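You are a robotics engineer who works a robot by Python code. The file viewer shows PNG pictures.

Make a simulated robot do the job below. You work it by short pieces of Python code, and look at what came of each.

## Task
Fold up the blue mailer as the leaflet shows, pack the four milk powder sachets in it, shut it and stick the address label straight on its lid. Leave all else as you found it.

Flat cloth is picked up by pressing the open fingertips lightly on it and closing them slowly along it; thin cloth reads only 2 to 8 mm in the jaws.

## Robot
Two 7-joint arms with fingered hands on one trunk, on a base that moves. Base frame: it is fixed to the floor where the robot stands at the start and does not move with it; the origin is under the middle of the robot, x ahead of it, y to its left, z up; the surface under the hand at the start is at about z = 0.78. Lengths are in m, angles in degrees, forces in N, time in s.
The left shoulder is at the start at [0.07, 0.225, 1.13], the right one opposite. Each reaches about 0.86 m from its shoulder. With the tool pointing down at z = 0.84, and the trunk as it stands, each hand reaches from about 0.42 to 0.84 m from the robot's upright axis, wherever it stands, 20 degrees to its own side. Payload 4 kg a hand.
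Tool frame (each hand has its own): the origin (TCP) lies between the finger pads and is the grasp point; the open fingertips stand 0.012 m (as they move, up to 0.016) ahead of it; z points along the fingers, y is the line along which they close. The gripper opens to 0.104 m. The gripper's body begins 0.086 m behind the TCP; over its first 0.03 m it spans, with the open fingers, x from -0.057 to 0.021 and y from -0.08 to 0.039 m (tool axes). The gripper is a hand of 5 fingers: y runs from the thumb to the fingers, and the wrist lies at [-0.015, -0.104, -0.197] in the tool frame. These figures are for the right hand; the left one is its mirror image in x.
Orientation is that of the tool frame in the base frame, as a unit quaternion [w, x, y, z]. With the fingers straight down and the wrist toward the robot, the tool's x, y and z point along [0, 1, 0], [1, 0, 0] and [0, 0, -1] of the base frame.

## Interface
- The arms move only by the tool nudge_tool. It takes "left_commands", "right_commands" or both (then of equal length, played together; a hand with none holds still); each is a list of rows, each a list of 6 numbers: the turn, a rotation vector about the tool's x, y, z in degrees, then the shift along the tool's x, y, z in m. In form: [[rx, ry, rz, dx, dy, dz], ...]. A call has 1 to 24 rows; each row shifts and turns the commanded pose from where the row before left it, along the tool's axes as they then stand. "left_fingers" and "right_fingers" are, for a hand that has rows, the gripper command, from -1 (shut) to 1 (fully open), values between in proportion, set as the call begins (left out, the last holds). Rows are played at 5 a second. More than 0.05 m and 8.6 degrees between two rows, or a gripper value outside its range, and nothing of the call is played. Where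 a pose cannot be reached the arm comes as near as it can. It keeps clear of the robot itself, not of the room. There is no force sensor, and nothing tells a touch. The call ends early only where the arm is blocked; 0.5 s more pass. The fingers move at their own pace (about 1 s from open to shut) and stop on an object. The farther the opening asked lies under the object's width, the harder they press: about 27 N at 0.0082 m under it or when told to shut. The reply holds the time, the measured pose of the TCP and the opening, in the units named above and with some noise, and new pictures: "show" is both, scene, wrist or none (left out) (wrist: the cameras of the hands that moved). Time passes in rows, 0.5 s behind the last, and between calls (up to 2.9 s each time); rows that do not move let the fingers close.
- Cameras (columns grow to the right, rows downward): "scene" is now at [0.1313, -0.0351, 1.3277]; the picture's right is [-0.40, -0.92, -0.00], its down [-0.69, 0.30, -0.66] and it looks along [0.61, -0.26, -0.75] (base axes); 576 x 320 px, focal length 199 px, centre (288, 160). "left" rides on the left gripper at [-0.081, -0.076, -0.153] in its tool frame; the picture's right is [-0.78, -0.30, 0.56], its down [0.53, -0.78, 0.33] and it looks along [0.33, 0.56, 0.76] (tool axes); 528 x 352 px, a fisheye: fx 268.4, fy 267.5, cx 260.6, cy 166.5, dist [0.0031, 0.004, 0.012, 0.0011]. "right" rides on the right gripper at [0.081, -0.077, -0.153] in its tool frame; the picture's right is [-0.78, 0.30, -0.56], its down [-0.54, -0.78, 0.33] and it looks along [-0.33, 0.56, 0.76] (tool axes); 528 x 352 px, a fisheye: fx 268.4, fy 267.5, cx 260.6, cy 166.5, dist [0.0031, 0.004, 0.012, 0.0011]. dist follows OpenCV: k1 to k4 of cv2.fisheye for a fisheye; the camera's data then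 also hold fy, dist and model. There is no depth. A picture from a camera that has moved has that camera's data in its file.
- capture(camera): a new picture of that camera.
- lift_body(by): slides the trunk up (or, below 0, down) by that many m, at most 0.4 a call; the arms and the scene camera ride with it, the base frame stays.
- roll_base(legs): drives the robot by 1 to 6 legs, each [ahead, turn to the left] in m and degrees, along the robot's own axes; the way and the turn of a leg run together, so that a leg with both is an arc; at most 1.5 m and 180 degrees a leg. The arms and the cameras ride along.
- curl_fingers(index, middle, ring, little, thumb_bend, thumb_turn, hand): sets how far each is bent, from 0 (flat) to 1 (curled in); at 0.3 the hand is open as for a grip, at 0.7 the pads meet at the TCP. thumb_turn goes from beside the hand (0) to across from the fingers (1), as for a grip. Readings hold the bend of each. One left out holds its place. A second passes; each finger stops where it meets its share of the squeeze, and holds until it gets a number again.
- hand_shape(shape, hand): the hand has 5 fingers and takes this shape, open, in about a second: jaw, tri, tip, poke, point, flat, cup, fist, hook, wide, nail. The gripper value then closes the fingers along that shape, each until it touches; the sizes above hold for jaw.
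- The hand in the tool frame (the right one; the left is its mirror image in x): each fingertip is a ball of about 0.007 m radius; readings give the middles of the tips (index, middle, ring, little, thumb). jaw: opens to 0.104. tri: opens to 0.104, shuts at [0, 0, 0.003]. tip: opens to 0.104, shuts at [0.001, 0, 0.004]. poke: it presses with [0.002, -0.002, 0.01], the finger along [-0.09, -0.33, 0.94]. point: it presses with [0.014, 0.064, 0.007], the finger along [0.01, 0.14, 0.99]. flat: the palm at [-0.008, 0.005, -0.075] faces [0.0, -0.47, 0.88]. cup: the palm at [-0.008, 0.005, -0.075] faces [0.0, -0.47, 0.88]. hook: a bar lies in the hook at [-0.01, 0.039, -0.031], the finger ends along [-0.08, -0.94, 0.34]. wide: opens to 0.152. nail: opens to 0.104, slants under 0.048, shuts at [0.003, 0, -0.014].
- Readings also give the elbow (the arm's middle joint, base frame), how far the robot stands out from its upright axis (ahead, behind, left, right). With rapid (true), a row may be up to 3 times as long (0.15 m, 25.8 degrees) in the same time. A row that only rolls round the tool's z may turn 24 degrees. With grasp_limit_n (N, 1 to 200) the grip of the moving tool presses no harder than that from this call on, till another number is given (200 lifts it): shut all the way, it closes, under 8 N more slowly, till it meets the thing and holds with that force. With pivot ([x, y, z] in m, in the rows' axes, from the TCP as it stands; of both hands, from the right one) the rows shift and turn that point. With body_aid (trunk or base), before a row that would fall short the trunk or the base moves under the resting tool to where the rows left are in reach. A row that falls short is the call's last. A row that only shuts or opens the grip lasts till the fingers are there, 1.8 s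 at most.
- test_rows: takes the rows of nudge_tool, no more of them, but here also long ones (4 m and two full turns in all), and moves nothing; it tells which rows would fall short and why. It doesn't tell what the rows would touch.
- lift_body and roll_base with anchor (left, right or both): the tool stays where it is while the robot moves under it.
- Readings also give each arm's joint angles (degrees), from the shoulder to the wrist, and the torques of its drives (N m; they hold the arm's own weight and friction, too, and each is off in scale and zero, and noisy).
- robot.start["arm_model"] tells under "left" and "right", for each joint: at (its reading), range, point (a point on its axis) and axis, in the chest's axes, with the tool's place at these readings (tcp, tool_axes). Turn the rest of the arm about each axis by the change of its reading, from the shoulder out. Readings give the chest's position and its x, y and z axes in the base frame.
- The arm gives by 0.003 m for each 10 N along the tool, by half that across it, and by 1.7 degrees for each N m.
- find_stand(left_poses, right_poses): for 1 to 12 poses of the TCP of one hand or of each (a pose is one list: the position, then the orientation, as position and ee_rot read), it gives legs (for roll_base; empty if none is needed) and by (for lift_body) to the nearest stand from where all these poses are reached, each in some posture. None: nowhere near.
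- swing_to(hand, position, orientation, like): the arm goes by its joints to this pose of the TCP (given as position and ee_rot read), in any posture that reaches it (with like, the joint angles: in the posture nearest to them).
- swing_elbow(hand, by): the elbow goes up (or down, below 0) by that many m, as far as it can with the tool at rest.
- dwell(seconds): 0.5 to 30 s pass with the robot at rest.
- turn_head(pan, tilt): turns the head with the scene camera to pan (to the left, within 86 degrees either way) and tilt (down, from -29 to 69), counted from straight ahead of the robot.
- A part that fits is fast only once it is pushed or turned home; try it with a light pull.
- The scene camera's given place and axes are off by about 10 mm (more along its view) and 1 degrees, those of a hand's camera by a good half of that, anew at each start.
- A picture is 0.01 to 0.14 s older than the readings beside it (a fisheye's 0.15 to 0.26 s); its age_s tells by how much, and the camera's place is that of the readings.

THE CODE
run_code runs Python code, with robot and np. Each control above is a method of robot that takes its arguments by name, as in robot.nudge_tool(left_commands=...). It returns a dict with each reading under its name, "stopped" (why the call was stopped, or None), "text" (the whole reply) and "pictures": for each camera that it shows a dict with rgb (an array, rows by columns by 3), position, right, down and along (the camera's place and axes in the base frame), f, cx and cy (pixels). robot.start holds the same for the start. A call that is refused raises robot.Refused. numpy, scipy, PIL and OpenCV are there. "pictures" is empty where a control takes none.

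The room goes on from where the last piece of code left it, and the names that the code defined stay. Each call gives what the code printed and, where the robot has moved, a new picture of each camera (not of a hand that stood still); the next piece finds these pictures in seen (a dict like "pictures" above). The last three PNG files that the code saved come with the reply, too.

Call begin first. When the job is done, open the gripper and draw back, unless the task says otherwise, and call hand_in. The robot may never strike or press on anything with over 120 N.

Request:
begin()

```text
The code runs in /workdir/runs/start0.
time: 0.0
left_position: [0.585, 0.1003, 0.9904]
left_ee_rot: [0.0, 0.707, 0.707, 0.001]
left_width: 0.1038
left_shape: jaw
left_bend: [0.3, 0.3, 0.3, 0.3, 0.3, 0.97]
left_fingertips: [[-0.0058, 0.058, 0.003], [0.0104, 0.0589, 0.0038], [0.028, 0.0597, 0.0], [0.0431, 0.0568, -0.0185], [0.0003, -0.0584, 0.0023]]
left_joint angles: [53.2, 7.3, -26.6, 103.2, 14.8, -114.1, 30.4]
left_joint torques: [16.35, 0.97, 4.25, 3.94, -0.29, 0.56, -0.18]
left_elbow: [0.3448, 0.2582, 0.9476]
right_position: [0.4636, -0.4015, 1.0653]
right_ee_rot: [0.0, 0.707, 0.707, 0.0]
right_width: 0.1036
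right_shape: jaw
right_bend: [0.3, 0.3, 0.3, 0.3, 0.3, 0.97]
right_fingertips: [[0.0058, 0.0586, 0.0024], [-0.0112, 0.0582, 0.0035], [-0.0282, 0.059, -0.0002], [-0.0428, 0.0576, -0.0195], [0.0, -0.0594, 0.0028]]
right_joint angles: [9.4, 109.2, 3.0, 116.6, -85.1, 59.7, -149.5]
right_joint torques: [6.1, 12.21, 6.91, -2.49, -0.38, -0.65, 0.1]
right_elbow: [0.0705, -0.5344, 1.2437]
trunk travel left (down, up): [-0.625, 0.315]
robot x, y, heading: [-0.0024, 0.0009, -0.1]
stands out: [0.661, 0.27, 0.322, 0.612]
chest position: [-0.0001, -0.0001, 1.1301]
chest axes: [[1.0, 0.0, -0.0002], [0.0, 1.0, 0.0001], [0.0002, -0.0001, 1.0]]
head pan, tilt: [-23.3, 48.6]
at 0 s; pictures: scene, right, left
```

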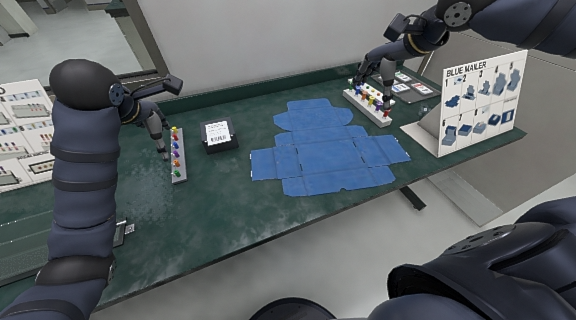

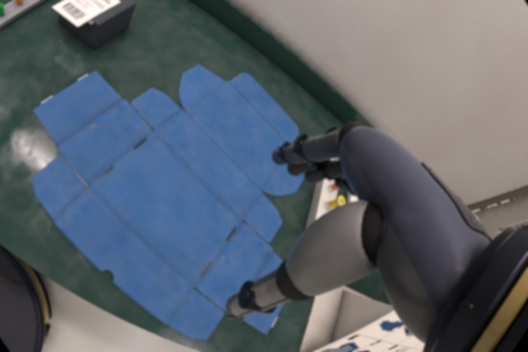

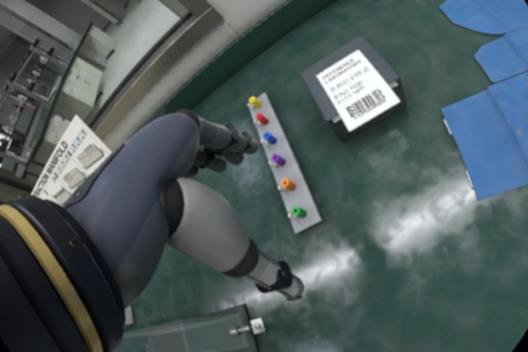

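```python
from PIL import Image
import cv2, json
print(robot.start.keys())
for k,v in robot.start['pictures'].items():
    print(k,{a:b for a,b in v.items() if a!='rgb'})
print(robot.start['arm_model'])
def save(img,name,s=3,crop=None):
    if crop: 
        x0,y0,x1,y1=crop; img=img[y0:y1,x0:x1]
    im=Image.fromarray(img).resize((int(img.shape[1]*s),int(img.shape[0]*s)),Image.LANCZOS); im.save(name)
save(robot.start['pictures']['scene']['rgb'],'a.png',3)
save(robot.start['pictures']['scene']['rgb'],'b.png',8,(420,40,540,170))
save(robot.start['pictures']['right']['rgb'],'c.png',3)
```

```text
dict_keys(['stopped', 'text', 'time', 'left_position', 'left_ee_rot', 'left_width', 'left_shape', 'left_bend', 'left_fingertips', 'left_joint angles', 'left_joint torques', 'left_elbow', 'right_position', 'right_ee_rot', 'right_width', 'right_shape', 'right_bend', 'right_fingertips', 'right_joint angles', 'right_joint torques', 'right_elbow', 'trunk travel left (down, up)', 'robot x, y, heading', 'stands out', 'chest position', 'chest axes', 'head pan, tilt', 'pictures', 'arm_model'])
scene {'position': array([ 0.1313, -0.0351,  1.3277]), 'right': array([-3.954e-01, -9.185e-01, -1.000e-04]), 'down': array([-0.6889,  0.2966, -0.6614]), 'along': array([ 0.6075, -0.2615, -0.75  ]), 'f': 199.4, 'cx': 288.0, 'cy': 160.0, 'age_s': 0.02}
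right {'position': array([ 0.3854, -0.3202,  1.2179]), 'right': array([ 0.2979, -0.7756,  0.5564]), 'down': array([-0.7761, -0.5362, -0.3319]), 'along': array([ 0.5558, -0.3329, -0.7617]), 'f': 268.4, 'cx': 260.6, 'cy': 166.5, 'fy': 267.5, 'dist': array([0.0031, 0.004 , 0.012 , 0.0011]), 'model': 'fisheye', 'age_s': 0.205}
left {'position': array([0.5079, 0.0183, 1.143 ]), 'right': array([-0.2961, -0.7756, -0.5574]), 'down': array([-0.7771,  0.535 , -0.3315]), 'along': array([ 0.5553,  0.335 , -0.7611]), 'f': 268.4, 'cx': 260.6, 'cy': 166.5, 'fy': 267.5, 'dist': array([0.0031, 0.004 , 0.012 , 0.0011]), 'model': 'fisheye', 'age_s': 0.228}
{'left': {'at': [53.22, 7.27, -26.61, 103.24, 14.82, -114.12, 30.38], 'range': [[-66.0, 170.0], [-23.0, 147.0], [-147.0, 147.0], [2.0, 144.0], [-164.0, 164.0], [-115.0, 115.0], [-172.0, 172.0]], 'point': [[0.0698, 0.1552, 0.0001], [0.0698, 0.2252, 0.0], [0.1485, 0.2377, -0.0588], [0.3436, 0.258, -0.1823], [0.3998, 0.2127, -0.1114], [0.4806, 0.1154, 0.0573], [0.5137, 0.1154, 0.0134]], 'axis': [[0.0, -1.0, 0.0001], [0.5987, 0.0001, 0.801], [-0.7946, -0.1264, 0.5939], [-0.1776, -0.8869, -0.4264], [-0.3832, 0.4614, -0.8002], [-0.4036, -0.8629, -0.3043], [-0.6018, -0.0002, 0.7987]], 'slides': [False, False, False, False, False, False, False], 'tcp': [0.585, 0.1004, -0.1399], 'tool_axes': [[-0.0003, 1.0, 0.0], [1.0, 0.0003, -0.0001], [-0.0001, 0.0, -1.0]]}, 'right': {'at': [9.41, 109.25, 3.04, 116.61, -85.07, 59.69, -149.5], 'range': [[-66.0, 170.0], [-23.0, 147.0], [-147.0, 147.0], [2.0, 144.0], [-164.0, 164.0], [-115.0, 115.0], [-172.0, 172.0]], 'point': [[0.0698, -0.1548, 0.0001], [0.0698, -0.2248, 0.0001], [0.0645, -0.3183, 0.0323], [0.0716, -0.536, 0.1117], [0.1684, -0.5092, 0.1239], [0.3576, -0.4168, 0.1333], [0.3907, -0.4168, 0.0893]],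 'axis': [[0.0, -1.0, 0.0001], [-0.9865, 0.0, -0.1636], [-0.0539, -0.9441, 0.3253], [-0.2066, 0.3293, 0.9213], [0.8976, 0.4386, 0.0445], [-0.4057, 0.8614, -0.3056], [0.6019, 0.0002, -0.7986]], 'slides': [False, False, False, False, False, False, False], 'tcp': [0.462, -0.4018, -0.064], 'tool_axes': [[-0.0005, 1.0, -0.0002], [1.0, 0.0005, 0.0001], [0.0001, -0.0002, -1.0]]}}
at 0 s; pictures: a.png, b.png, c.png
```

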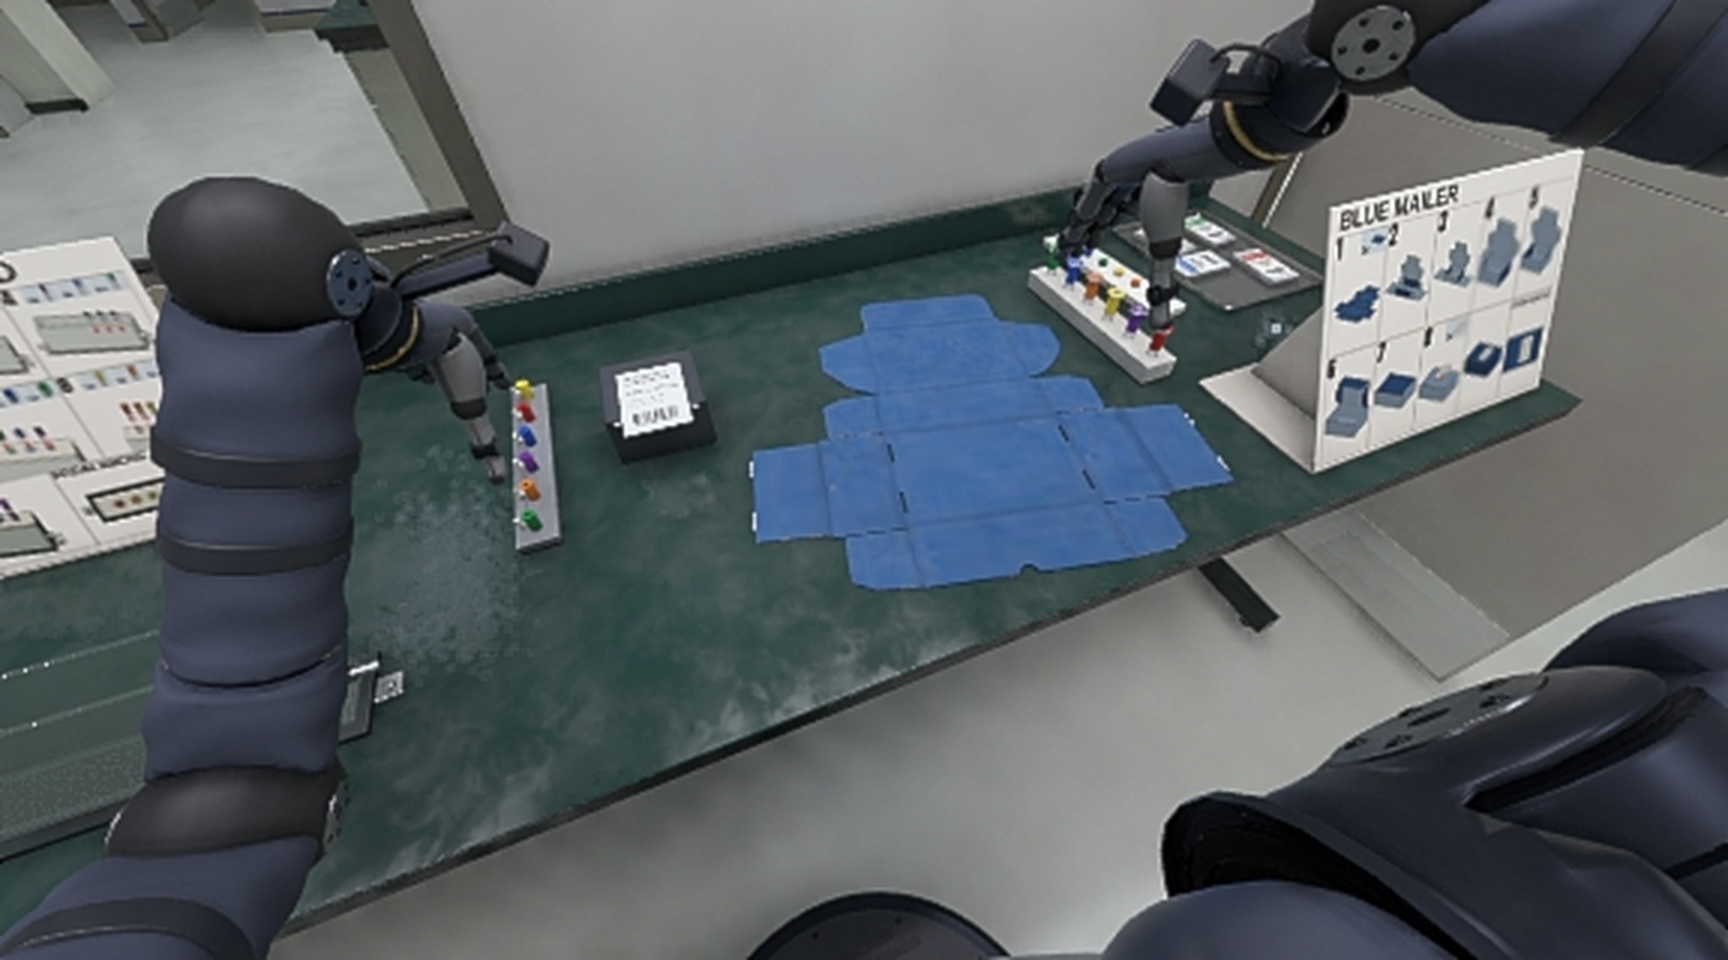

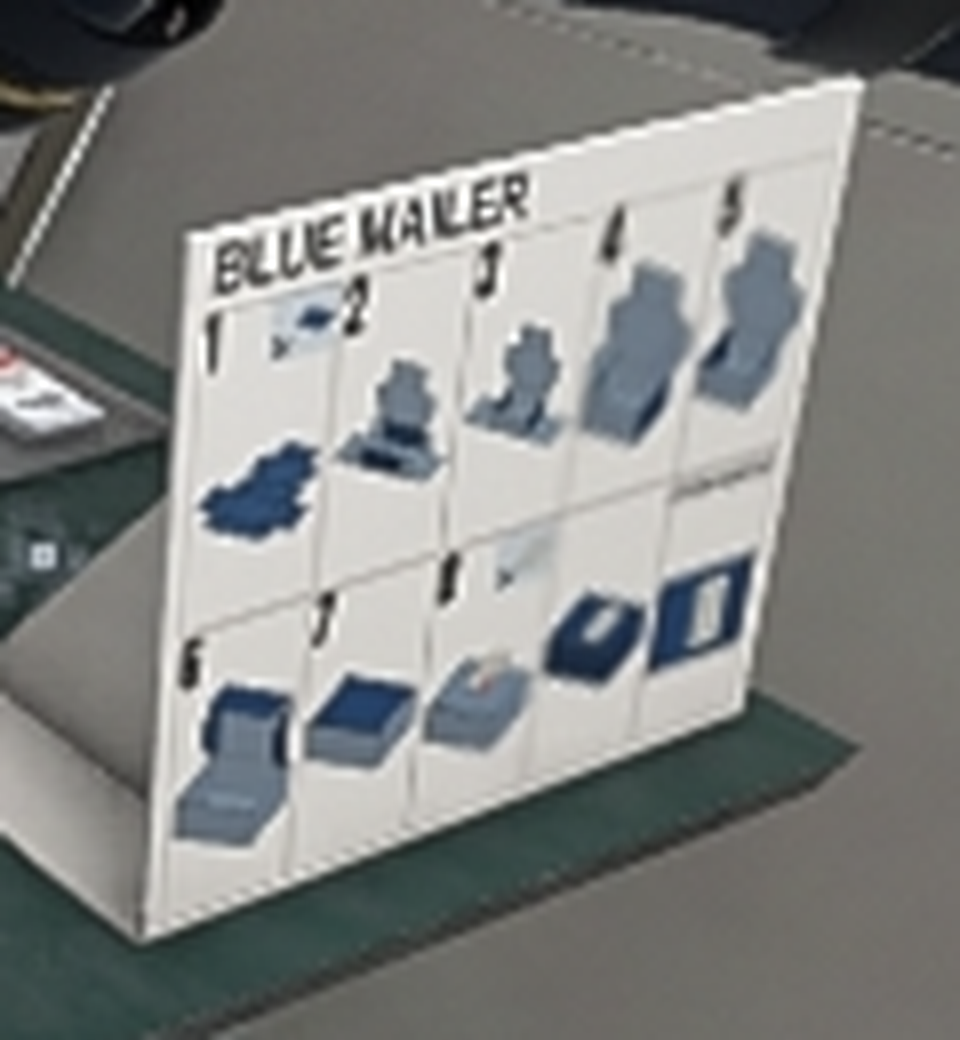

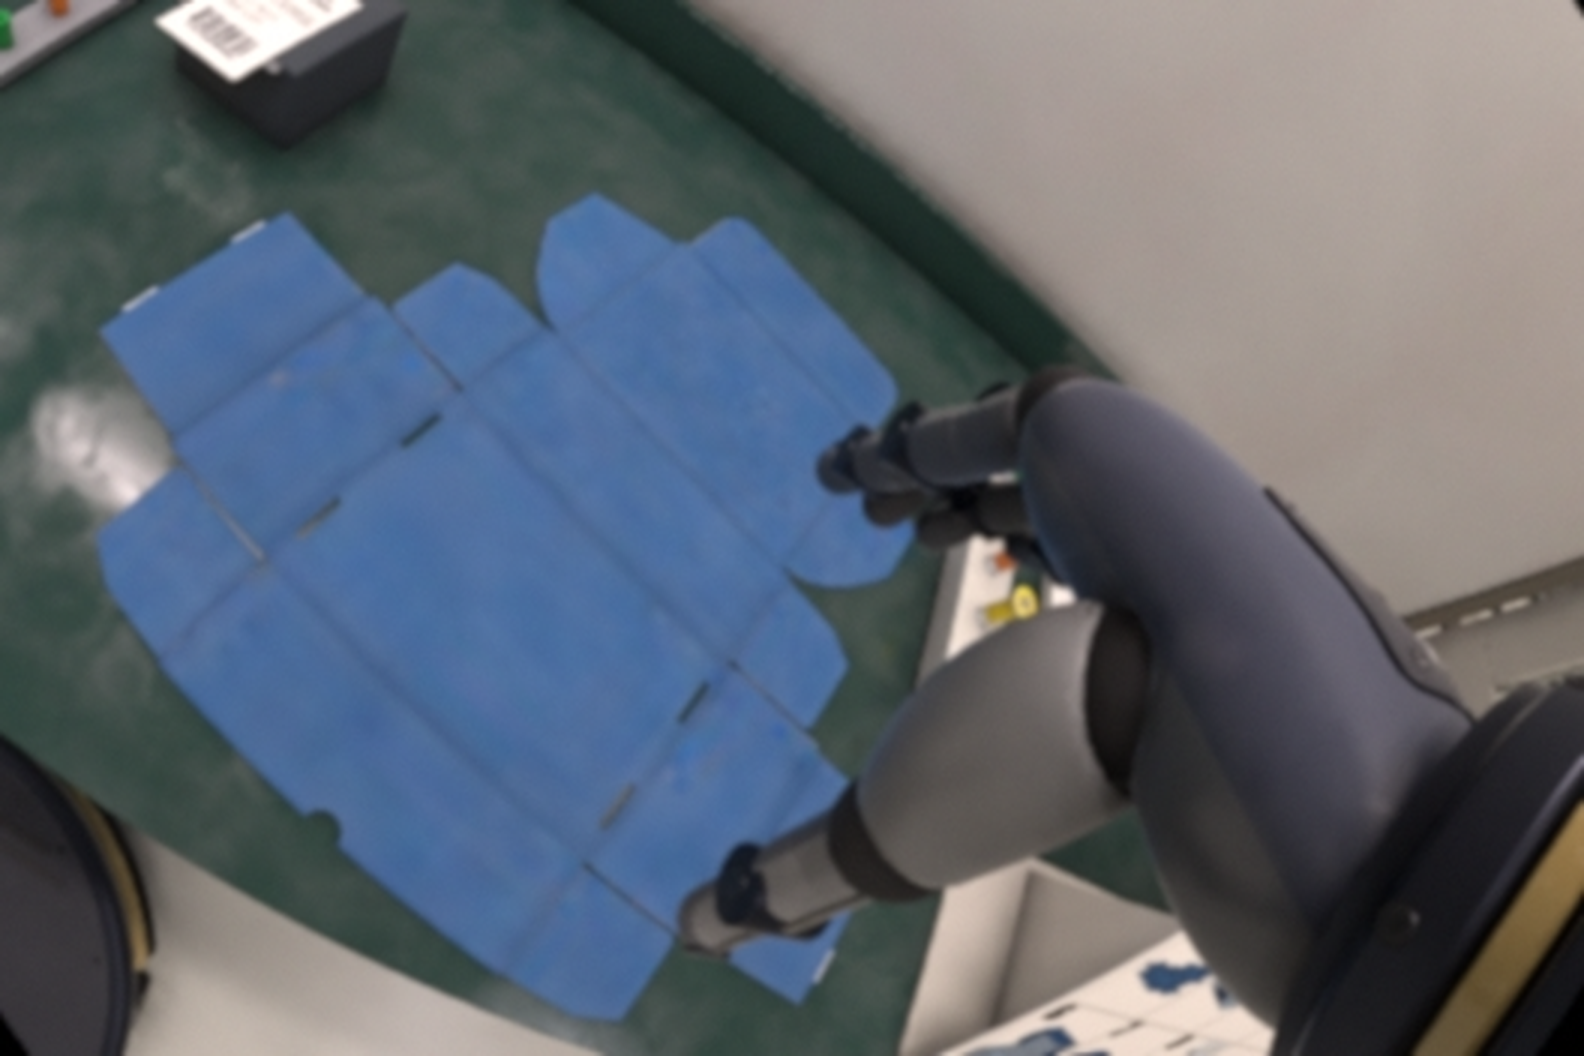

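```python
from scipy.spatial.transform import Rotation as Rot, Slerp
import time
np.set_printoptions(precision=4,suppress=True,linewidth=160)
def q2R(q): return Rot.from_quat([q[1],q[2],q[3],q[0]]).as_matrix()
def R2q(R):
    x,y,z,w=Rot.from_matrix(R).as_quat(); return [float(w),float(x),float(y),float(z)]
def unit(v):
    v=np.array(v,float); return v/np.linalg.norm(v)
def camR(c): return np.array([c['right'],c['down'],c['along']],float).T
def ray(c,u,v):
    if c.get('model')=='fisheye':
        x=(u-c['cx'])/c['f']; y=(v-c['cy'])/c['fy']; td=np.hypot(x,y); k=c['dist']; th=td
        for i in range(20):
            th=td/(1+k[0]*th**2+k[1]*th**4+k[2]*th**6+k[3]*th**8)
        s=np.sin(th)/max(td,1e-9); d=np.array([x*s,y*s,np.cos(th)])
    else:
        d=unit([(u-c['cx'])/c['f'],(v-c['cy'])/c['f'],1])
    return camR(c)@d
def proj(c,P):
    P=np.array(P,float); d=(P-np.array(c['position']))@camR(c)
    if c.get('model')=='fisheye':
        r=np.hypot(d[...,0],d[...,1]); th=np.arctan2(r,d[...,2]); k=c['dist']
        td=th*(1+k[0]*th**2+k[1]*th**4+k[2]*th**6+k[3]*th**8)
        return np.stack([c['cx']+c['f']*td*d[...,0]/np.maximum(r,1e-9),c['cy']+c['fy']*td*d[...,1]/np.maximum(r,1e-9)],-1)
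    z=np.where(d[...,2]>1e-3,d[...,2],1e-3)
    return np.stack([c['cx']+c['f']*d[...,0]/z,c['cy']+c['f']*d[...,1]/z],-1)
def onz(c,u,v,z=0.78):
    d=ray(c,u,v); p=np.array(c['position']); return p+d*(z-p[2])/d[2]
def tri(obs):
    A=np.zeros((3,3)); b=np.zeros(3)
    for c,u,v in obs:
        d=ray(c,u,v); M=np.eye(3)-np.outer(d,d); A+=M; b+=M@np.array(c['position'])
    P=np.linalg.solve(A,b)
    return P,[np.round(proj(c,P)-np.array([u,v]),1) for c,u,v in obs]
def topview(c,x0,x1,y0,y1,z=0.78,res=0.001,grid=0.05,name='top.png'):
    xs=np.arange(x1,x0,-res); ys=np.arange(y1,y0,-res)
    X,Y=np.meshgrid(xs,ys,indexing='ij'); P=np.stack([X,Y,np.full_like(X,z)],-1)
    uv=proj(c,P).astype(np.float32)
    im=cv2.remap(c['rgb'],uv[...,0],uv[...,1],cv2.INTER_CUBIC).copy()
    if grid:
        ov=im.copy()
        for x in np.arange(np.ceil(x0/grid)*grid,x1,grid):
            r=int(round((x1-x)/res)); cv2.line(ov,(0,r),(im.shape[1],r),(255,255,0),1); cv2.putText(im,'%.2f'%x,(2,r-2),0,0.45,(255,255,0),1);cv2.putText(ov,'%.2f'%x,(2,r-2),0,0.45,(255,255,0),1)
        for y in np.arange(np.ceil(y0/grid)*grid,y1,grid):
            r=int(round((y1-y)/res)); cv2.line(ov,(r,0),(r,im.shape[0]),(255,255,0),1); cv2.putText(im,'%.2f'%y,(r+2,12),0,0.45,(255,255,0),1);cv2.putText(ov,'%.2f'%y,(r+2,12),0,0.45,(255,255,0),1)
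        im=cv2.addWeighted(im,0.7,ov,0.3,0)
    if name: Image.fromarray(im).save(name)
    return im
S0=robot.start['pictures']
topview(S0['scene'],0.25,1.0,-0.95,0.4,name='a.png');
topview(S0['right'],0.3,0.95,-0.65,0.1,res=0.0007,name='b.png');
```

```text
at 0 s; pictures: a.png, b.png
```

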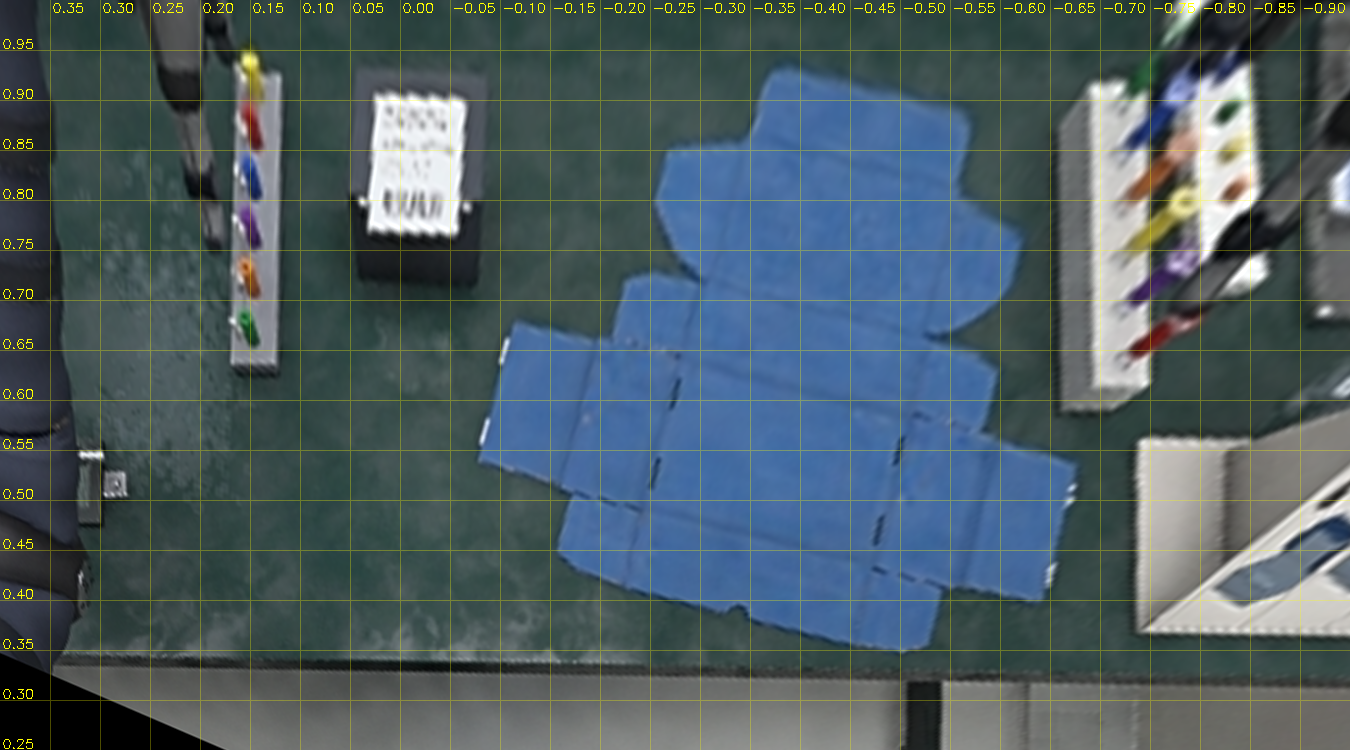

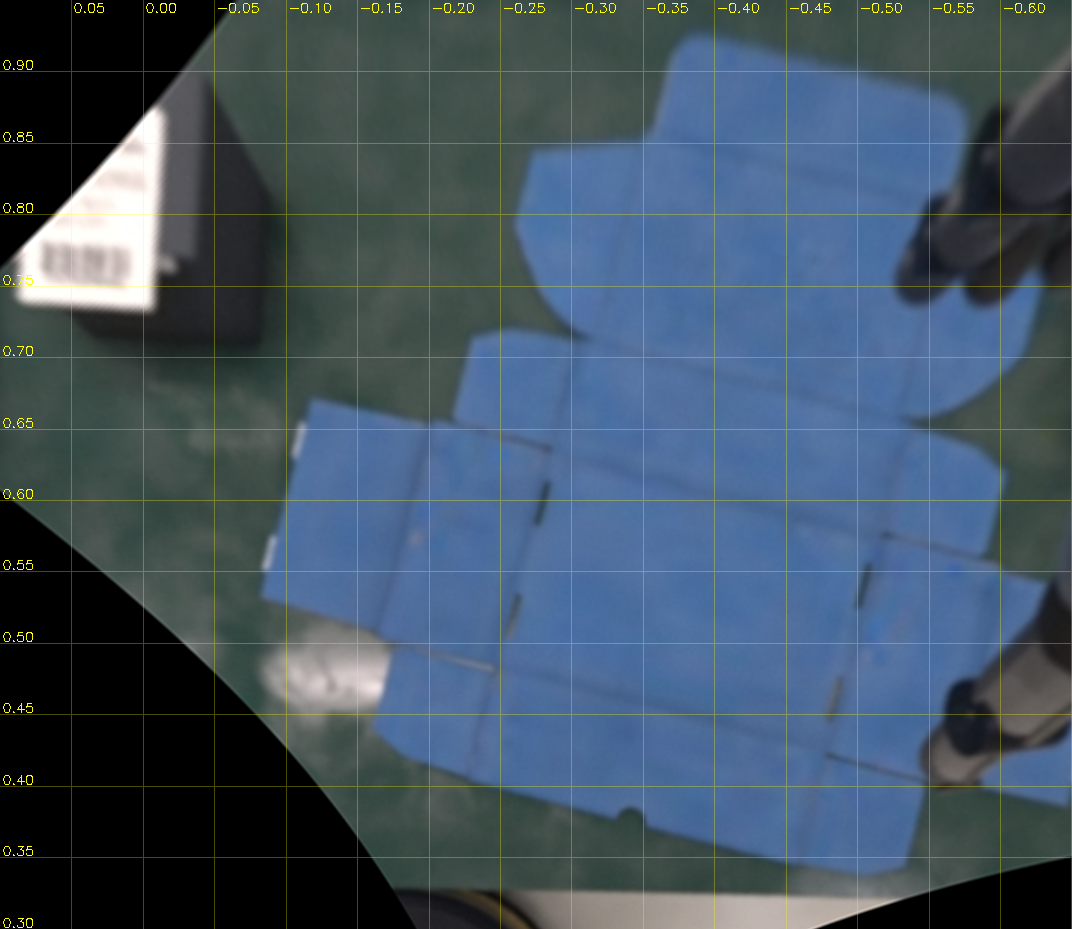

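```python
ims=[];HP={}
for pan,tilt in [(-65,35),(-86,55),(-45,30),(35,40)]:
    r=robot.turn_head(pan=pan,tilt=tilt); HP[(pan,tilt)]=r['pictures']['scene']; ims.append(r['pictures']['scene']['rgb'])
save(np.vstack([np.hstack(ims[:2]),np.hstack(ims[2:])]),'a.png',1.6)
print(r['text'])
```

```text
time: 6.1
left_position: [0.585, 0.1003, 0.9904]
left_ee_rot: [0.0, 0.707, 0.707, 0.001]
left_width: 0.1038
left_shape: jaw
left_bend: [0.3, 0.3, 0.3, 0.3, 0.3, 0.97]
left_fingertips: [[-0.0058, 0.058, 0.003], [0.0104, 0.0589, 0.0038], [0.028, 0.0597, 0.0], [0.0431, 0.0568, -0.0185], [0.0003, -0.0584, 0.0023]]
left_joint angles: [53.2, 7.3, -26.6, 103.2, 14.8, -114.1, 30.4]
left_joint torques: [16.58, 1.19, 3.99, 4.13, -0.21, 0.59, -0.15]
left_elbow: [0.3448, 0.2582, 0.9476]
right_position: [0.4636, -0.4015, 1.0653]
right_ee_rot: [0.0, 0.707, 0.707, 0.0]
right_width: 0.1036
right_shape: jaw
right_bend: [0.3, 0.3, 0.3, 0.3, 0.3, 0.97]
right_fingertips: [[0.0058, 0.0586, 0.0024], [-0.0112, 0.0582, 0.0035], [-0.0282, 0.059, -0.0002], [-0.0428, 0.0576, -0.0195], [0.0, -0.0594, 0.0028]]
right_joint angles: [9.4, 109.2, 3.0, 116.6, -85.1, 59.7, -149.5]
right_joint torques: [5.93, 11.98, 6.77, -2.61, -0.39, -0.65, 0.13]
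right_elbow: [0.0705, -0.5344, 1.2437]
trunk travel left (down, up): [-0.625, 0.315]
robot x, y, heading: [-0.0024, 0.0009, -0.1]
stands out: [0.661, 0.27, 0.322, 0.612]
chest position: [-0.0001, -0.0001, 1.1301]
chest axes: [[1.0, 0.0, -0.0001], [0.0, 1.0, 0.0002], [0.0001, -0.0002, 1.0]]
head pan, tilt: [35.1, 40.0]
at 6 s; pictures: scene, a.png
```

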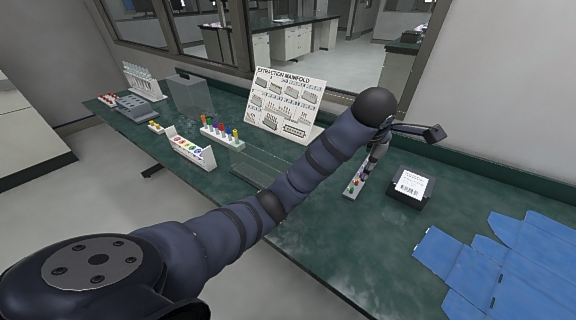

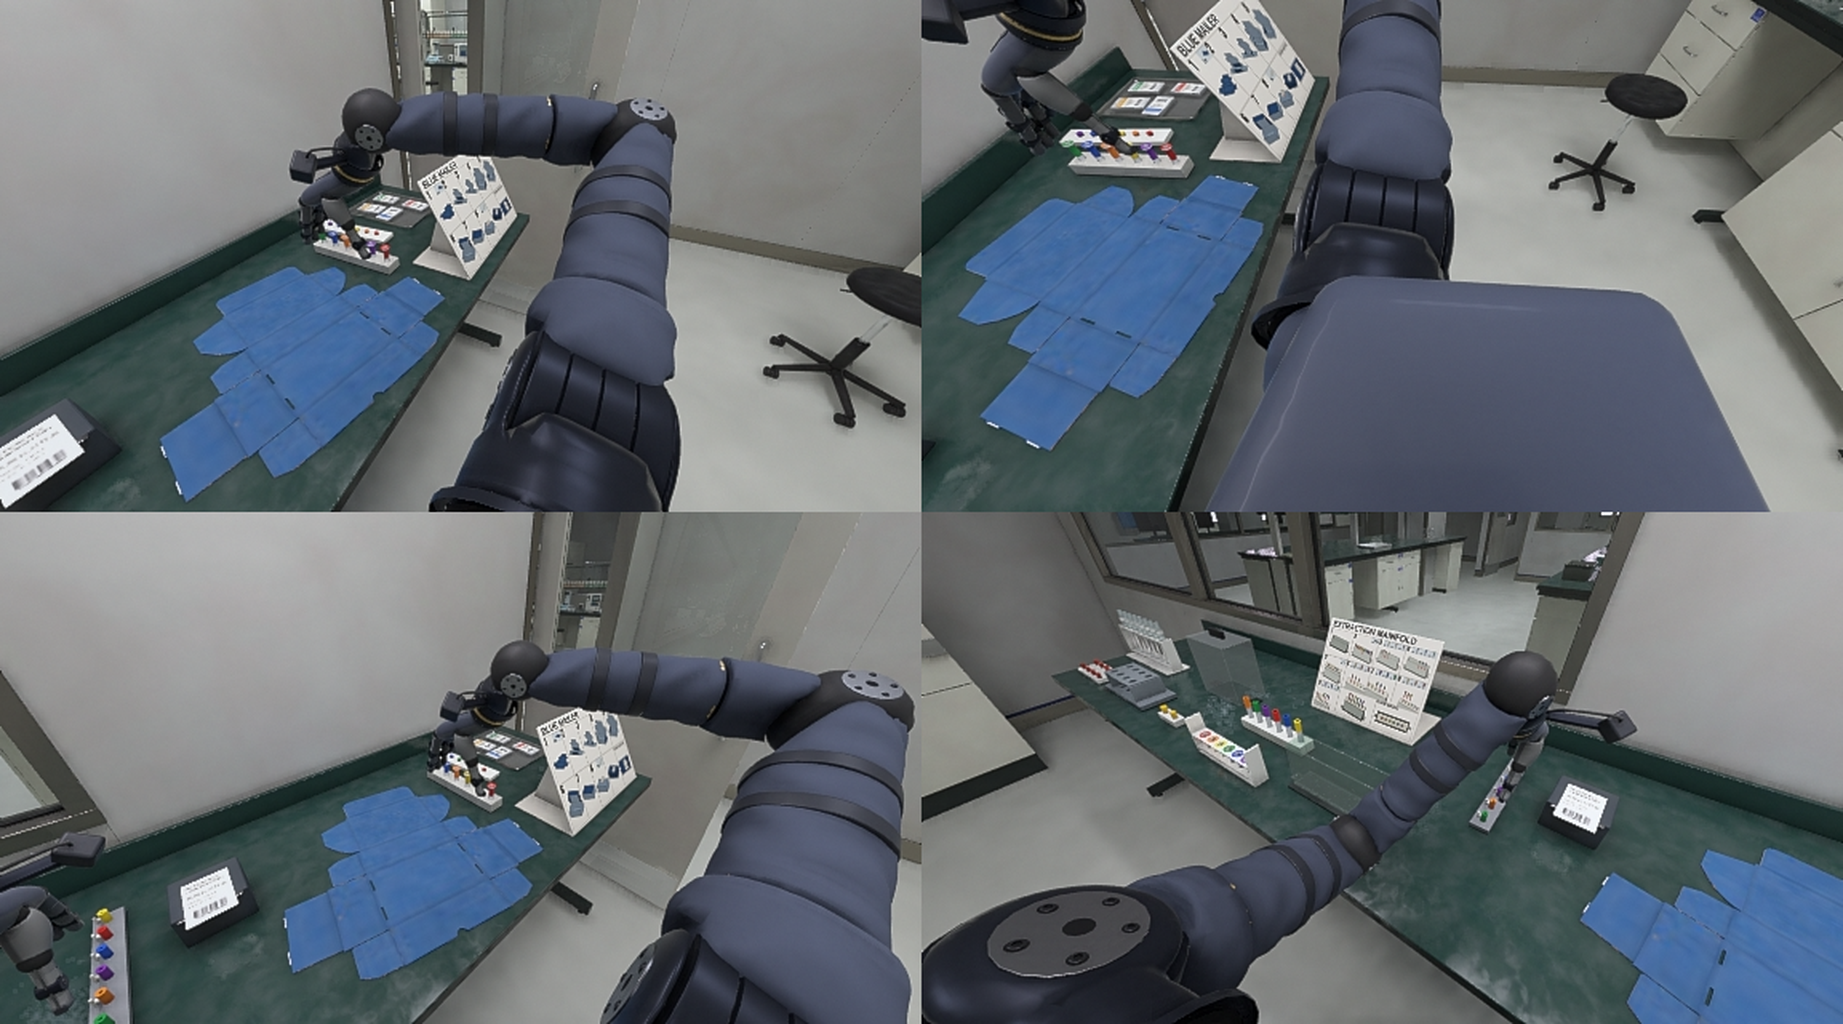

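```python
LAST={'r':r}
def upd(r):
    LAST['r']=r
    if r.get('stopped'): print('STOPPED:',r['stopped'])
    return r
def pose(h):
    r=LAST['r']; return np.array(r[h+'_position'],float),q2R(r[h+'_ee_rot'])
def tips(h):
    p,R=pose(h); return p+np.array(LAST['r'][h+'_fingertips'])@R.T
def st(*hs):
    r=LAST['r']
    for h in (hs or ('left','right')):
        p,R=pose(h); print(h,'p',p,'y',R[:,1].round(2),'z',R[:,2].round(2),'w',r[h+'_width'],'q',r[h+'_joint angles'],'elb',r[h+'_elbow'])
def Ryz(y,z):
    z=unit(z); y=np.array(y,float); y=unit(y-z*(y@z)); return np.array([np.cross(y,z),y,z]).T
def rotv(ax,deg): return Rot.from_rotvec(unit(ax)*np.radians(deg)).as_matrix()
def seglen(a,b,ds,da):
    return max(1,int(np.ceil(max(np.linalg.norm(b[0]-a[0])/ds,np.degrees(Rot.from_matrix(a[1].T@b[1]).magnitude())/da)-1e-6)))
def interp(a,b,n):
    rv=Rot.from_matrix(a[1].T@b[1]).as_rotvec()
    return [(a[0]+(b[0]-a[0])*i/n,a[1]@Rot.from_rotvec(rv*i/n).as_matrix()) for i in range(1,n+1)]
def torows(a,ps):
    rows=[]
    for b in ps:
        rows.append([float(v) for v in np.r_[np.degrees(Rot.from_matrix(a[1].T@b[1]).as_rotvec()),a[1].T@(b[0]-a[0])]]); a=b
    return rows
def norm_wp(a,wps):
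    out=[]
    for w in wps:
        if w is None: w=a
        p=a[0] if w[0] is None else np.array(w[0],float); R=a[1] if w[1] is None else w[1]
        a=(p,R); out.append(a)
    return out
def test(h,wps):
    a=pose(h); rows=torows(a,norm_wp(a,wps))
    t=robot.test_rows(**{h+'_commands':rows}); return t['text']
c=HP[(-45,30)]
print(onz(c,575/1.6,(835-512)/1.6),onz(c,637/1.6,(780-512)/1.6),onz(c,651/1.6,(778-512)/1.6))
c=HP[(-86,55)]
for u,v in [(1552,185),(1597,207),(1630,190),(1697,216),(1450,85)]: print(onz(c,(u-921.6)/1.6,v/1.6,0.0))
for u,v in [(1130,103),(1158,105),(1152,88),(1187,89),(1127,70)]: print(onz(c,(u-921.6)/1.6,v/1.6,0.785))
c=HP[(-65,35)]
print('foot',onz(c,500/1.6,342/1.6,0.03))
print(test('right',[([0.3,-0.6,1.15],None)]))
```

```text
[ 0.3635 -0.7445  0.78  ] [ 0.3475 -1.1475  0.78  ] [ 0.3182 -1.1949  0.78  ]
[-0.8532 -1.5863  0.    ]
[-1.0648 -1.4213  0.    ]
[-1.3017 -1.5752  0.    ]
[-1.5946 -1.3905  0.    ]
[-0.3051 -2.7144  0.    ]
[ 0.8938 -0.9687  0.785 ]
[ 0.8029 -0.9639  0.785 ]
[ 0.8693 -1.0593  0.785 ]
[ 0.7542 -1.0612  0.785 ]
[ 1.0127 -1.169   0.785 ]
foot [ 0.3754 -1.1793  0.03  ]
right hand would fall short: row 1 (row 1: joint 7 at its end (1 is at the shoulder); short by 0.12 m and 0.0 degrees; another posture of the arm reaches the last pose; with body_aid the robot looks for a place from which the rows are in reach)
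right fingertips at the last pose, as now bent (base frame): [[0.357, -0.594, 1.148], [0.358, -0.611, 1.147], [0.358, -0.628, 1.151], [0.356, -0.643, 1.17], [0.24, -0.601, 1.149]]
at 6 s; pictures: scene
```

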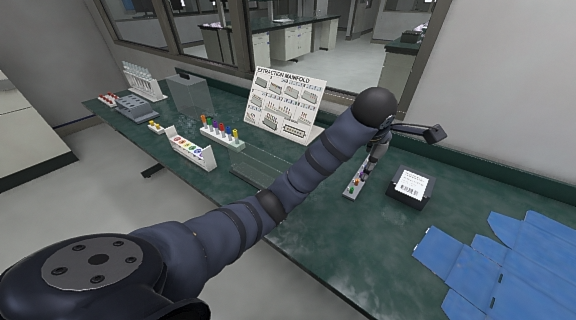

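```python
AM=robot.start['arm_model']
from scipy.optimize import least_squares
def rod(a,t):
    K=np.array([[0,-a[2],a[1]],[a[2],0,-a[0]],[-a[1],a[0],0]]); return np.eye(3)+np.sin(t)*K+(1-np.cos(t))*K@K
AMn={h:dict(at=np.array(m['at']),rng=np.array(m['range']),pt=np.array(m['point']),ax=np.array([unit(a) for a in m['axis']]),tcp=np.array(m['tcp']),R=np.array(m['tool_axes']).T) for h,m in AM.items()}
def chest():
    r=LAST['r']; return np.array(r['chest position']),np.array(r['chest axes']).T
def fk(h,q,ch=None,full=False):
    m=AMn[h]; cp,cR=ch or chest(); R=cR.copy(); t=cp.copy(); pts=[];axs=[]
    for i in range(7):
        pts.append(R@m['pt'][i]+t); axs.append(R@m['ax'][i])
        Ri=rod(m['ax'][i],np.radians(q[i]-m['at'][i])); t=t+R@(m['pt'][i]-Ri@m['pt'][i]); R=R@Ri
    if full: return R@m['tcp']+t,R@m['R'],np.array(pts),np.array(axs)
    return R@m['tcp']+t,R@m['R']
def ik(h,p,R,q0,ch=None,it=80,mid=0.0):
    m=AMn[h]; q=np.array(q0,float); lo,hi=m['rng'][:,0]+1,m['rng'][:,1]-1
    for k in range(it):
        pp,RR,pts,axs=fk(h,q,ch,True)
        e=np.r_[p-pp,0.25*Rot.from_matrix(R@RR.T).as_rotvec()]
        if np.linalg.norm(e)<2e-4 and (mid==0 or k>it*0.7): break
        J=np.vstack([np.cross(axs,pp-pts).T,0.25*axs.T])
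        act=np.ones(7)
        for _ in range(3):
            Ja=J*act; Jp=Ja.T@np.linalg.inv(Ja@Ja.T+1e-4*np.eye(6)); dq=Jp@e
            if mid and k<it*0.7:
                u=(q-(lo+hi)/2)/((hi-lo)/2); dq+=(np.eye(7)-Jp@Ja)@(-mid*u**5*act)
            dq=np.degrees(dq); dq*=min(1,15/max(abs(dq).max(),1e-9))
            bad=((q+dq>hi)&(q>=hi-1e-6))|((q+dq<lo)&(q<=lo+1e-6))
            if not bad.any(): break
            act[bad]=0
        q=np.clip(q+dq,lo,hi)
    pp,RR=fk(h,q,ch); 
    return q,np.linalg.norm(np.r_[p-pp,0.25*Rot.from_matrix(R@RR.T).as_rotvec()])
def margin(h,q):
    g=AMn[h]['rng']; return float(np.minimum(q-g[:,0],g[:,1]-q).min())
def iks(h,p,R,ch=None,n=14,show=True):
    rs=np.random.RandomState(0); g=AMn[h]['rng']; out=[]
    for i in range(n):
        q,e=ik(h,np.array(p,float),R,rs.uniform(g[:,0]*0.8,g[:,1]*0.8),ch,it=120,mid=0.3)
        if e<1e-3 and not any(abs(q-o).max()<25 for o in out): out.append(q)
    out.sort(key=lambda q:-margin(h,q))
    if show:
        for q in out: print('  ',q.round(0),'m',round(margin(h,q)),'elbow',fk(h,q,ch,True)[2][3].round(2))
    return out
for h in ('left','right'):
    print(fk(h,LAST['r'][h+'_joint angles'])[0],pose(h)[0])
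    R0=Ryz([1,0,0],[0,0,-1]); s=1 if h=='left' else -1
    iks(h,[0.55,0.15*s,0.85],R0)
CAMT={'right':(np.array([0.081,-0.077,-0.153]),None),'left':(np.array([-0.081,-0.076,-0.153]),None)}
for h in CAMT:
    p=np.array(robot.start[h+'_position']);R=q2R(robot.start[h+'_ee_rot']); c=S0[h]
    CAMT[h]=(R.T@(c['position']-p),R.T@camR(c)); print(CAMT[h])
```

```text
[0.5851 0.1007 0.9899] [0.585  0.1003 0.9904]
   [ 65.  44. -74. 112.  39. -80.  67.] m 32 elbow [0.3  0.44 1.03]
   [  86.   44. -100.  112. -135.   69. -100.] m 29 elbow [0.32 0.44 1.11]
   [ 45.  35. -49. 112.  29. -90.  52.] m 25 elbow [0.28 0.4  0.94]
   [ 23. -22.   5. 112. 160.  95. 167.] m 1 elbow [0.21 0.1  0.86]
[ 0.4619 -0.402   1.0655] [ 0.4636 -0.4015  1.0653]
   [ 65.  44. -74. 112.  39. -80.  67.] m 32 elbow [ 0.3  -0.44  1.03]
   [  86.   44. -100.  112. -135.   69. -100.] m 29 elbow [ 0.32 -0.44  1.11]
   [ 23. -22.   5. 112. 160.  95. 167.] m 1 elbow [ 0.21 -0.1   0.86]
(array([ 0.0813, -0.0782, -0.1526]), array([[-0.7756, -0.5362, -0.3329],
       [ 0.2979, -0.7761,  0.5558],
       [-0.5564,  0.3319,  0.7617]]))
(array([-0.0818, -0.0769, -0.1528]), array([[-0.7764,  0.5345,  0.3339],
       [-0.2969, -0.7776,  0.5542],
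       [ 0.5559,  0.3312,  0.7624]]))
at 6 s; pictures: none, as the robot has not moved
```

```python
def go(left=None,right=None,ds=0.02,da=6,lf=None,rf=None,show=None,hold=0,**kw):
    # left/right: lists of waypoints (p,R); waypoints are played in step
    W={h:w for h,w in (('left',left),('right',right)) if w is not None}
    A={h:pose(h) for h in W}; W={h:norm_wp(A[h],W[h]) for h in W}
    n=max(len(w) for w in W.values())
    for h in W: W[h]=W[h]+[W[h][-1]]*(n-len(W[h]))
    P={h:[] for h in W}; cur=dict(A)
    for i in range(n):
        k=max(seglen(cur[h],W[h][i],ds,da) for h in W)
        for h in W: P[h]+=interp(cur[h],W[h][i],k); cur[h]=W[h][i]
    for h in W: P[h]+=[P[h][-1]]*hold
    rows={h:torows(A[h],P[h]) for h in W}; N=len(next(iter(rows.values())))
    for i in range(0,N,24):
        a={h+'_commands':rows[h][i:i+24] for h in W}
        if i==0:
            if lf is not None: a['left_fingers']=lf
            if rf is not None: a['right_fingers']=rf
        if show and i+24>=N: a['show']=show
        r=upd(robot.nudge_tool(**a,**kw))
        if r['stopped']: break
    for h in W:
        p,R=pose(h); e=p-W[h][-1][0]; ea=np.degrees(Rot.from_matrix(R.T@W[h][-1][1]).magnitude())
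        print(h,'at',p,'err mm',(e*1000).round(1),'deg %.1f'%ea,'w',r[h+'_width'],'marg %.0f'%margin(h,np.array(r[h+'_joint angles'])))
    return r
def cap(c):
    r=robot.capture(camera=c); return r['pictures'][c]
upd(robot.lift_body(by=0.15))
r=upd(robot.roll_base(legs=[[-0.06,0],[0,-90],[0.36,0],[0,90]]))
r=upd(robot.turn_head(pan=0,tilt=52))
print(r['text'])
```

```text
time: 20.6
left_position: [0.5272, -0.219, 1.1395]
left_ee_rot: [0.001, 0.682, 0.731, 0.0]
left_width: 0.1038
left_shape: jaw
left_bend: [0.3, 0.3, 0.3, 0.3, 0.3, 0.97]
left_fingertips: [[-0.0058, 0.058, 0.003], [0.0104, 0.0589, 0.0038], [0.028, 0.0597, 0.0], [0.0431, 0.0568, -0.0185], [0.0003, -0.0584, 0.0023]]
left_joint angles: [53.3, 7.3, -26.6, 103.3, 14.9, -114.2, 30.4]
left_joint torques: [16.02, 1.11, 4.37, 4.17, -0.26, 0.58, -0.13]
left_elbow: [0.2752, -0.0781, 1.0984]
right_position: [0.4395, -0.7264, 1.2165]
right_ee_rot: [0.001, 0.683, 0.731, 0.0]
right_width: 0.1037
right_shape: jaw
right_bend: [0.3, 0.3, 0.3, 0.3, 0.3, 0.97]
right_fingertips: [[0.0058, 0.0586, 0.0024], [-0.0112, 0.0582, 0.0035], [-0.0282, 0.059, -0.0002], [-0.0428, 0.0576, -0.0195], [0.0, -0.0594, 0.0028]]
right_joint angles: [9.5, 109.3, 2.9, 116.7, -85.0, 59.6, -149.5]
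right_joint torques: [5.92, 12.21, 6.79, -2.58, -0.37, -0.63, 0.1]
right_elbow: [0.0592, -0.8883, 1.3902]
trunk travel left (down, up): [-0.775, 0.165]
robot x, y, heading: [-0.0482, -0.3568, 4.1]
stands out: [0.661, 0.27, 0.322, 0.612]
chest position: [-0.0493, -0.3585, 1.28]
chest axes: [[0.9977, 0.0675, -0.0002], [-0.0675, 0.9977, 0.0001], [0.0002, -0.0001, 1.0]]
head pan, tilt: [0.0, 51.9]
at 21 s; pictures: scene, right, left
```

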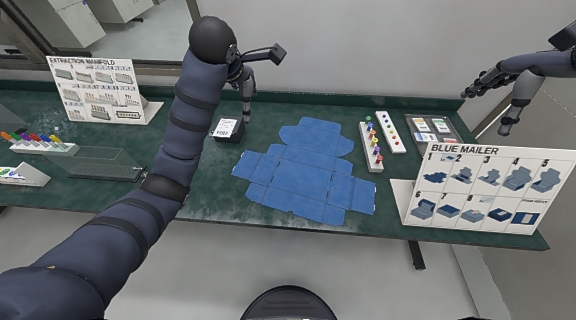

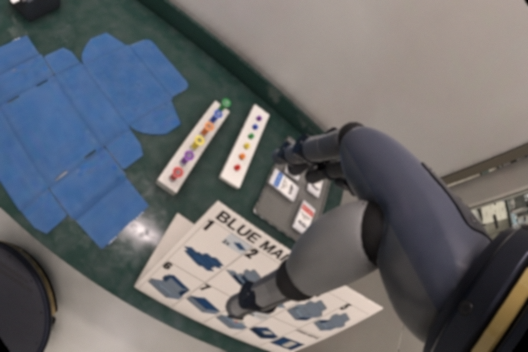

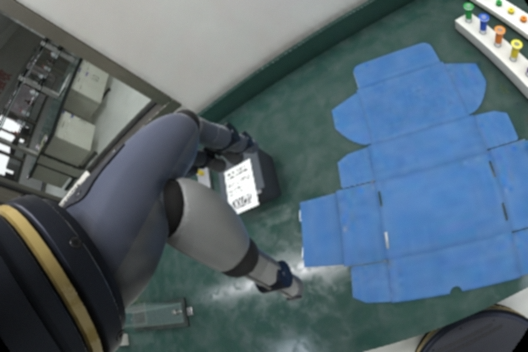

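```python
S1=dict(seen)
print('TL',tri([(S0['scene'],1330/3,207/3),(S1['scene'],428,142),(S1['right'],218,201)]))
print('TR',tri([(S0['scene'],1583/3,151/3),(S1['right'],383,307)]))
print('BL',tri([(S0['scene'],1316/3,471/3),(S1['scene'],404,226),(S1['right'],134,287)]))
print('BR',tri([(S0['scene'],1540/3,388/3),(S1['scene'],534,231)]))
def campose(h,pos,look,px=(130,150),up=(0,0,1),roll=0):
    # tool pose such that the camera stands at pos and sees 'look' at pixel px
    c=dict(S0[h]); c['right'],c['down'],c['along']=np.eye(3); d=ray(c,*px)
    w=unit(np.array(look)-np.array(pos))
    A=Ryz([0,-1,0],d); B=Ryz(up,w)@rotv([0,0,1],roll)
    Rc=B@A.T; R=Rc@CAMT[h][1].T
    return np.array(pos)-R@CAMT[h][0],R
for roll in (0,-60,60):
    p,R=campose('right',[0.13,-0.86,1.05],[0.42,-0.9,0.91],roll=roll); print(p,R[:,1],R[:,2]); iks('right',p,R)
```

```text
TL (array([ 0.5158, -0.738 ,  1.0423]), [array([0.5, 1.1]), array([1.5, 0.2]), array([-0.4, -4.4])])
TR (array([ 0.5096, -1.1772,  1.0398]), [array([1.3, 0.1]), array([-0.2, -1.5])])
BL (array([ 0.359 , -0.7362,  0.787 ]), [array([1.2, 1. ]), array([ 0.6, -0.3]), array([-0.2, -2.4])])
BR (array([ 0.3648, -1.1776,  0.7795]), [array([-1.3, -1.4]), array([0.7, 2.3])])
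[ 0.2443 -0.9652  0.9411] [ 0.6058 -0.6117  0.5087] [ 0.6685  0.0447 -0.7423]
   [-18.   5.  79. 104.  78. -58. -33.] m 28 elbow [-0.06 -0.63  0.97]
   [ -14.  104.  -82.  104.  -64.  -79. -151.] m 21 elbow [ 0.07 -0.9   1.34]
   [  75.  119. -139.  104.   95.   47.   20.] m 8 elbow [-0.09 -0.88  1.3 ]
   [ 105.  142. -137.  104. -120.  -16. -148.] m 5 elbow [-0.19 -0.81  1.2 ]
   [-61.  27.  49. 104. -30.  10. 111.] m 5 elbow [-0.2  -0.76  1.13]
[ 0.2873 -0.9642  1.0298] [0.7633 0.2897 0.5775] [ 0.6459 -0.3586 -0.6739]
   [-18.  15.  77. 110.  85. -66. -80.] m 34 elbow [-0.05 -0.69  0.98]
   [-23.  16.  74. 110. -92.  60. 100.] m 34 elbow [-0.08 -0.7   0.99]
   [ 15. 117. -94. 110. -84. -67. 158.] m 14 elbow [ 0.02 -0.88  1.41]
   [150.  60. 109. 110. -70. -89. 163.] m 9 elbow [ 0.14 -0.87  1.41]
   [  97.  138. -123.  110.   29.   18.   13.] m 9 elbow [-0.18 -0.83  1.24]
[ 0.2319 -0.881   0.8913] [ 0.1975 -0.9504 -0.2401] [ 0.8378  0.2908 -0.462 ]
   [ -9.  96. -85. 113. 123.  71.  70.] m 31 elbow [ 0.06 -0.91  1.3 ]
   [ -12.   96.  -82.  113.  -57.  -71. -110.] m 31 elbow [ 0.06 -0.91  1.3 ]
   [ -46.    4.   52.  113. -113.   30. -132.] m 20 elbow [-0.19 -0.63  1.04]
   [-31.  -6.  65. 113.  65. -47.  36.] m 17 elbow [-0.13 -0.57  0.99]
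at 21 s; pictures: none, as the robot has not moved
```

```python
def swing(h,p,R,like=None):
    a=dict(hand=h,position=[float(v) for v in p],orientation=R2q(R))
    if like is not None: a['like']=[float(v) for v in like]
    r=upd(robot.swing_to(**a)); st(h); return r
LN=unit([-0.26,0,0.155]); L0=np.array([0.36,-0.74,0.78])
def ldist(p,R): return ((p+np.array(LAST['r']['right_fingertips'])@R.T-L0)@LN).min()
p,R=campose('right',[0.19,-0.85,1.07],[0.44,-0.85,0.91],roll=0); print(p,ldist(p,R))
pp=p+np.array([-0.03,0,0.22]); qs=iks('right',pp,R)
qs2=iks('right',p,R)
```

```text
[ 0.3033 -0.9386  0.9462] 0.10633068399967303
   [-26.  33.  86. 121.  74. -79.   9.] m 23 elbow [-0.06 -0.78  1.04]
   [ 140.   30.   93.  121.  -67.  -93. -117.] m 22 elbow [ 0.22 -0.75  1.49]
   [ -38.   34.   86.  121. -101.   69. -168.] m 4 elbow [-0.11 -0.79  1.07]
   [ 106.  145.  -92.  121.  -87.   37. -166.] m 2 elbow [-0.2  -0.8   1.21]
   [ 58. 145. -88. 121.  37.   9.  89.] m 2 elbow [-0.17 -0.8   1.42]
   [-19.  12.  68. 106.  69. -59. -23.] m 35 elbow [-0.05 -0.67  0.98]
   [ -18.  110.  -69.  106.  -67.  -64. -153.] m 19 elbow [ 0.09 -0.89  1.37]
   [ 107.  134. -135.  106. -129.   -3. -139.] m 12 elbow [-0.15 -0.84  1.2 ]
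   [ 109.  135. -135.  106.    6.    2.   85.] m 12 elbow [-0.15 -0.83  1.19]
at 21 s; pictures: none, as the robot has not moved
```

```python
go(right=[([0.36,-0.80,1.26],None)],ds=0.03)
swing('right',p+np.array([-0.04,0,0.28]),R,like=[-26,33,86,121,74,-79,9])
go(right=[(p,R)],ds=0.03)
cL1=cap('right')
def leafview(c,y0=-1.19,y1=-0.73,s0=-0.01,s1=0.32,res=0.0003,name='a.png'):
    U=unit([0.155,0,0.26]); ss=np.arange(s1,s0,-res); ys=np.arange(y1,y0,-res)
    S,Y=np.meshgrid(ss,ys,indexing='ij'); P=np.array([0.36,0,0.78])+S[...,None]*U+Y[...,None]*np.array([0,1,0])
    uv=proj(c,P).astype(np.float32); im=cv2.remap(c['rgb'],uv[...,0],uv[...,1],cv2.INTER_CUBIC)
    Image.fromarray(im).save(name); return im
leafview(cL1);
```

```text
right at [ 0.3582 -0.8019  1.2587] err mm [-1.8 -1.9 -1.3] deg 0.0 w 0.1037 marg 3
Traceback (most recent call last):
  File "code9", line 3, in <module>
    swing('right',p+np.array([-0.04,0,0.28]),R,like=[-26,33,86,121,74,-79,9])
    ~~~~~^^^^^^^^^^^^^^^^^^^^^^^^^^^^^^^^^^^^^^^^^^^^^^^^^^^^^^^^^^^^^^^^^^^^
  File "code8", line 5, in swing
    r=upd(robot.swing_to(**a)); st(h); return r
          ~~~~~~~~~~~~~~^^^^^
Refused: it found no way there; nothing moved
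at 22 s; pictures: scene, right
```

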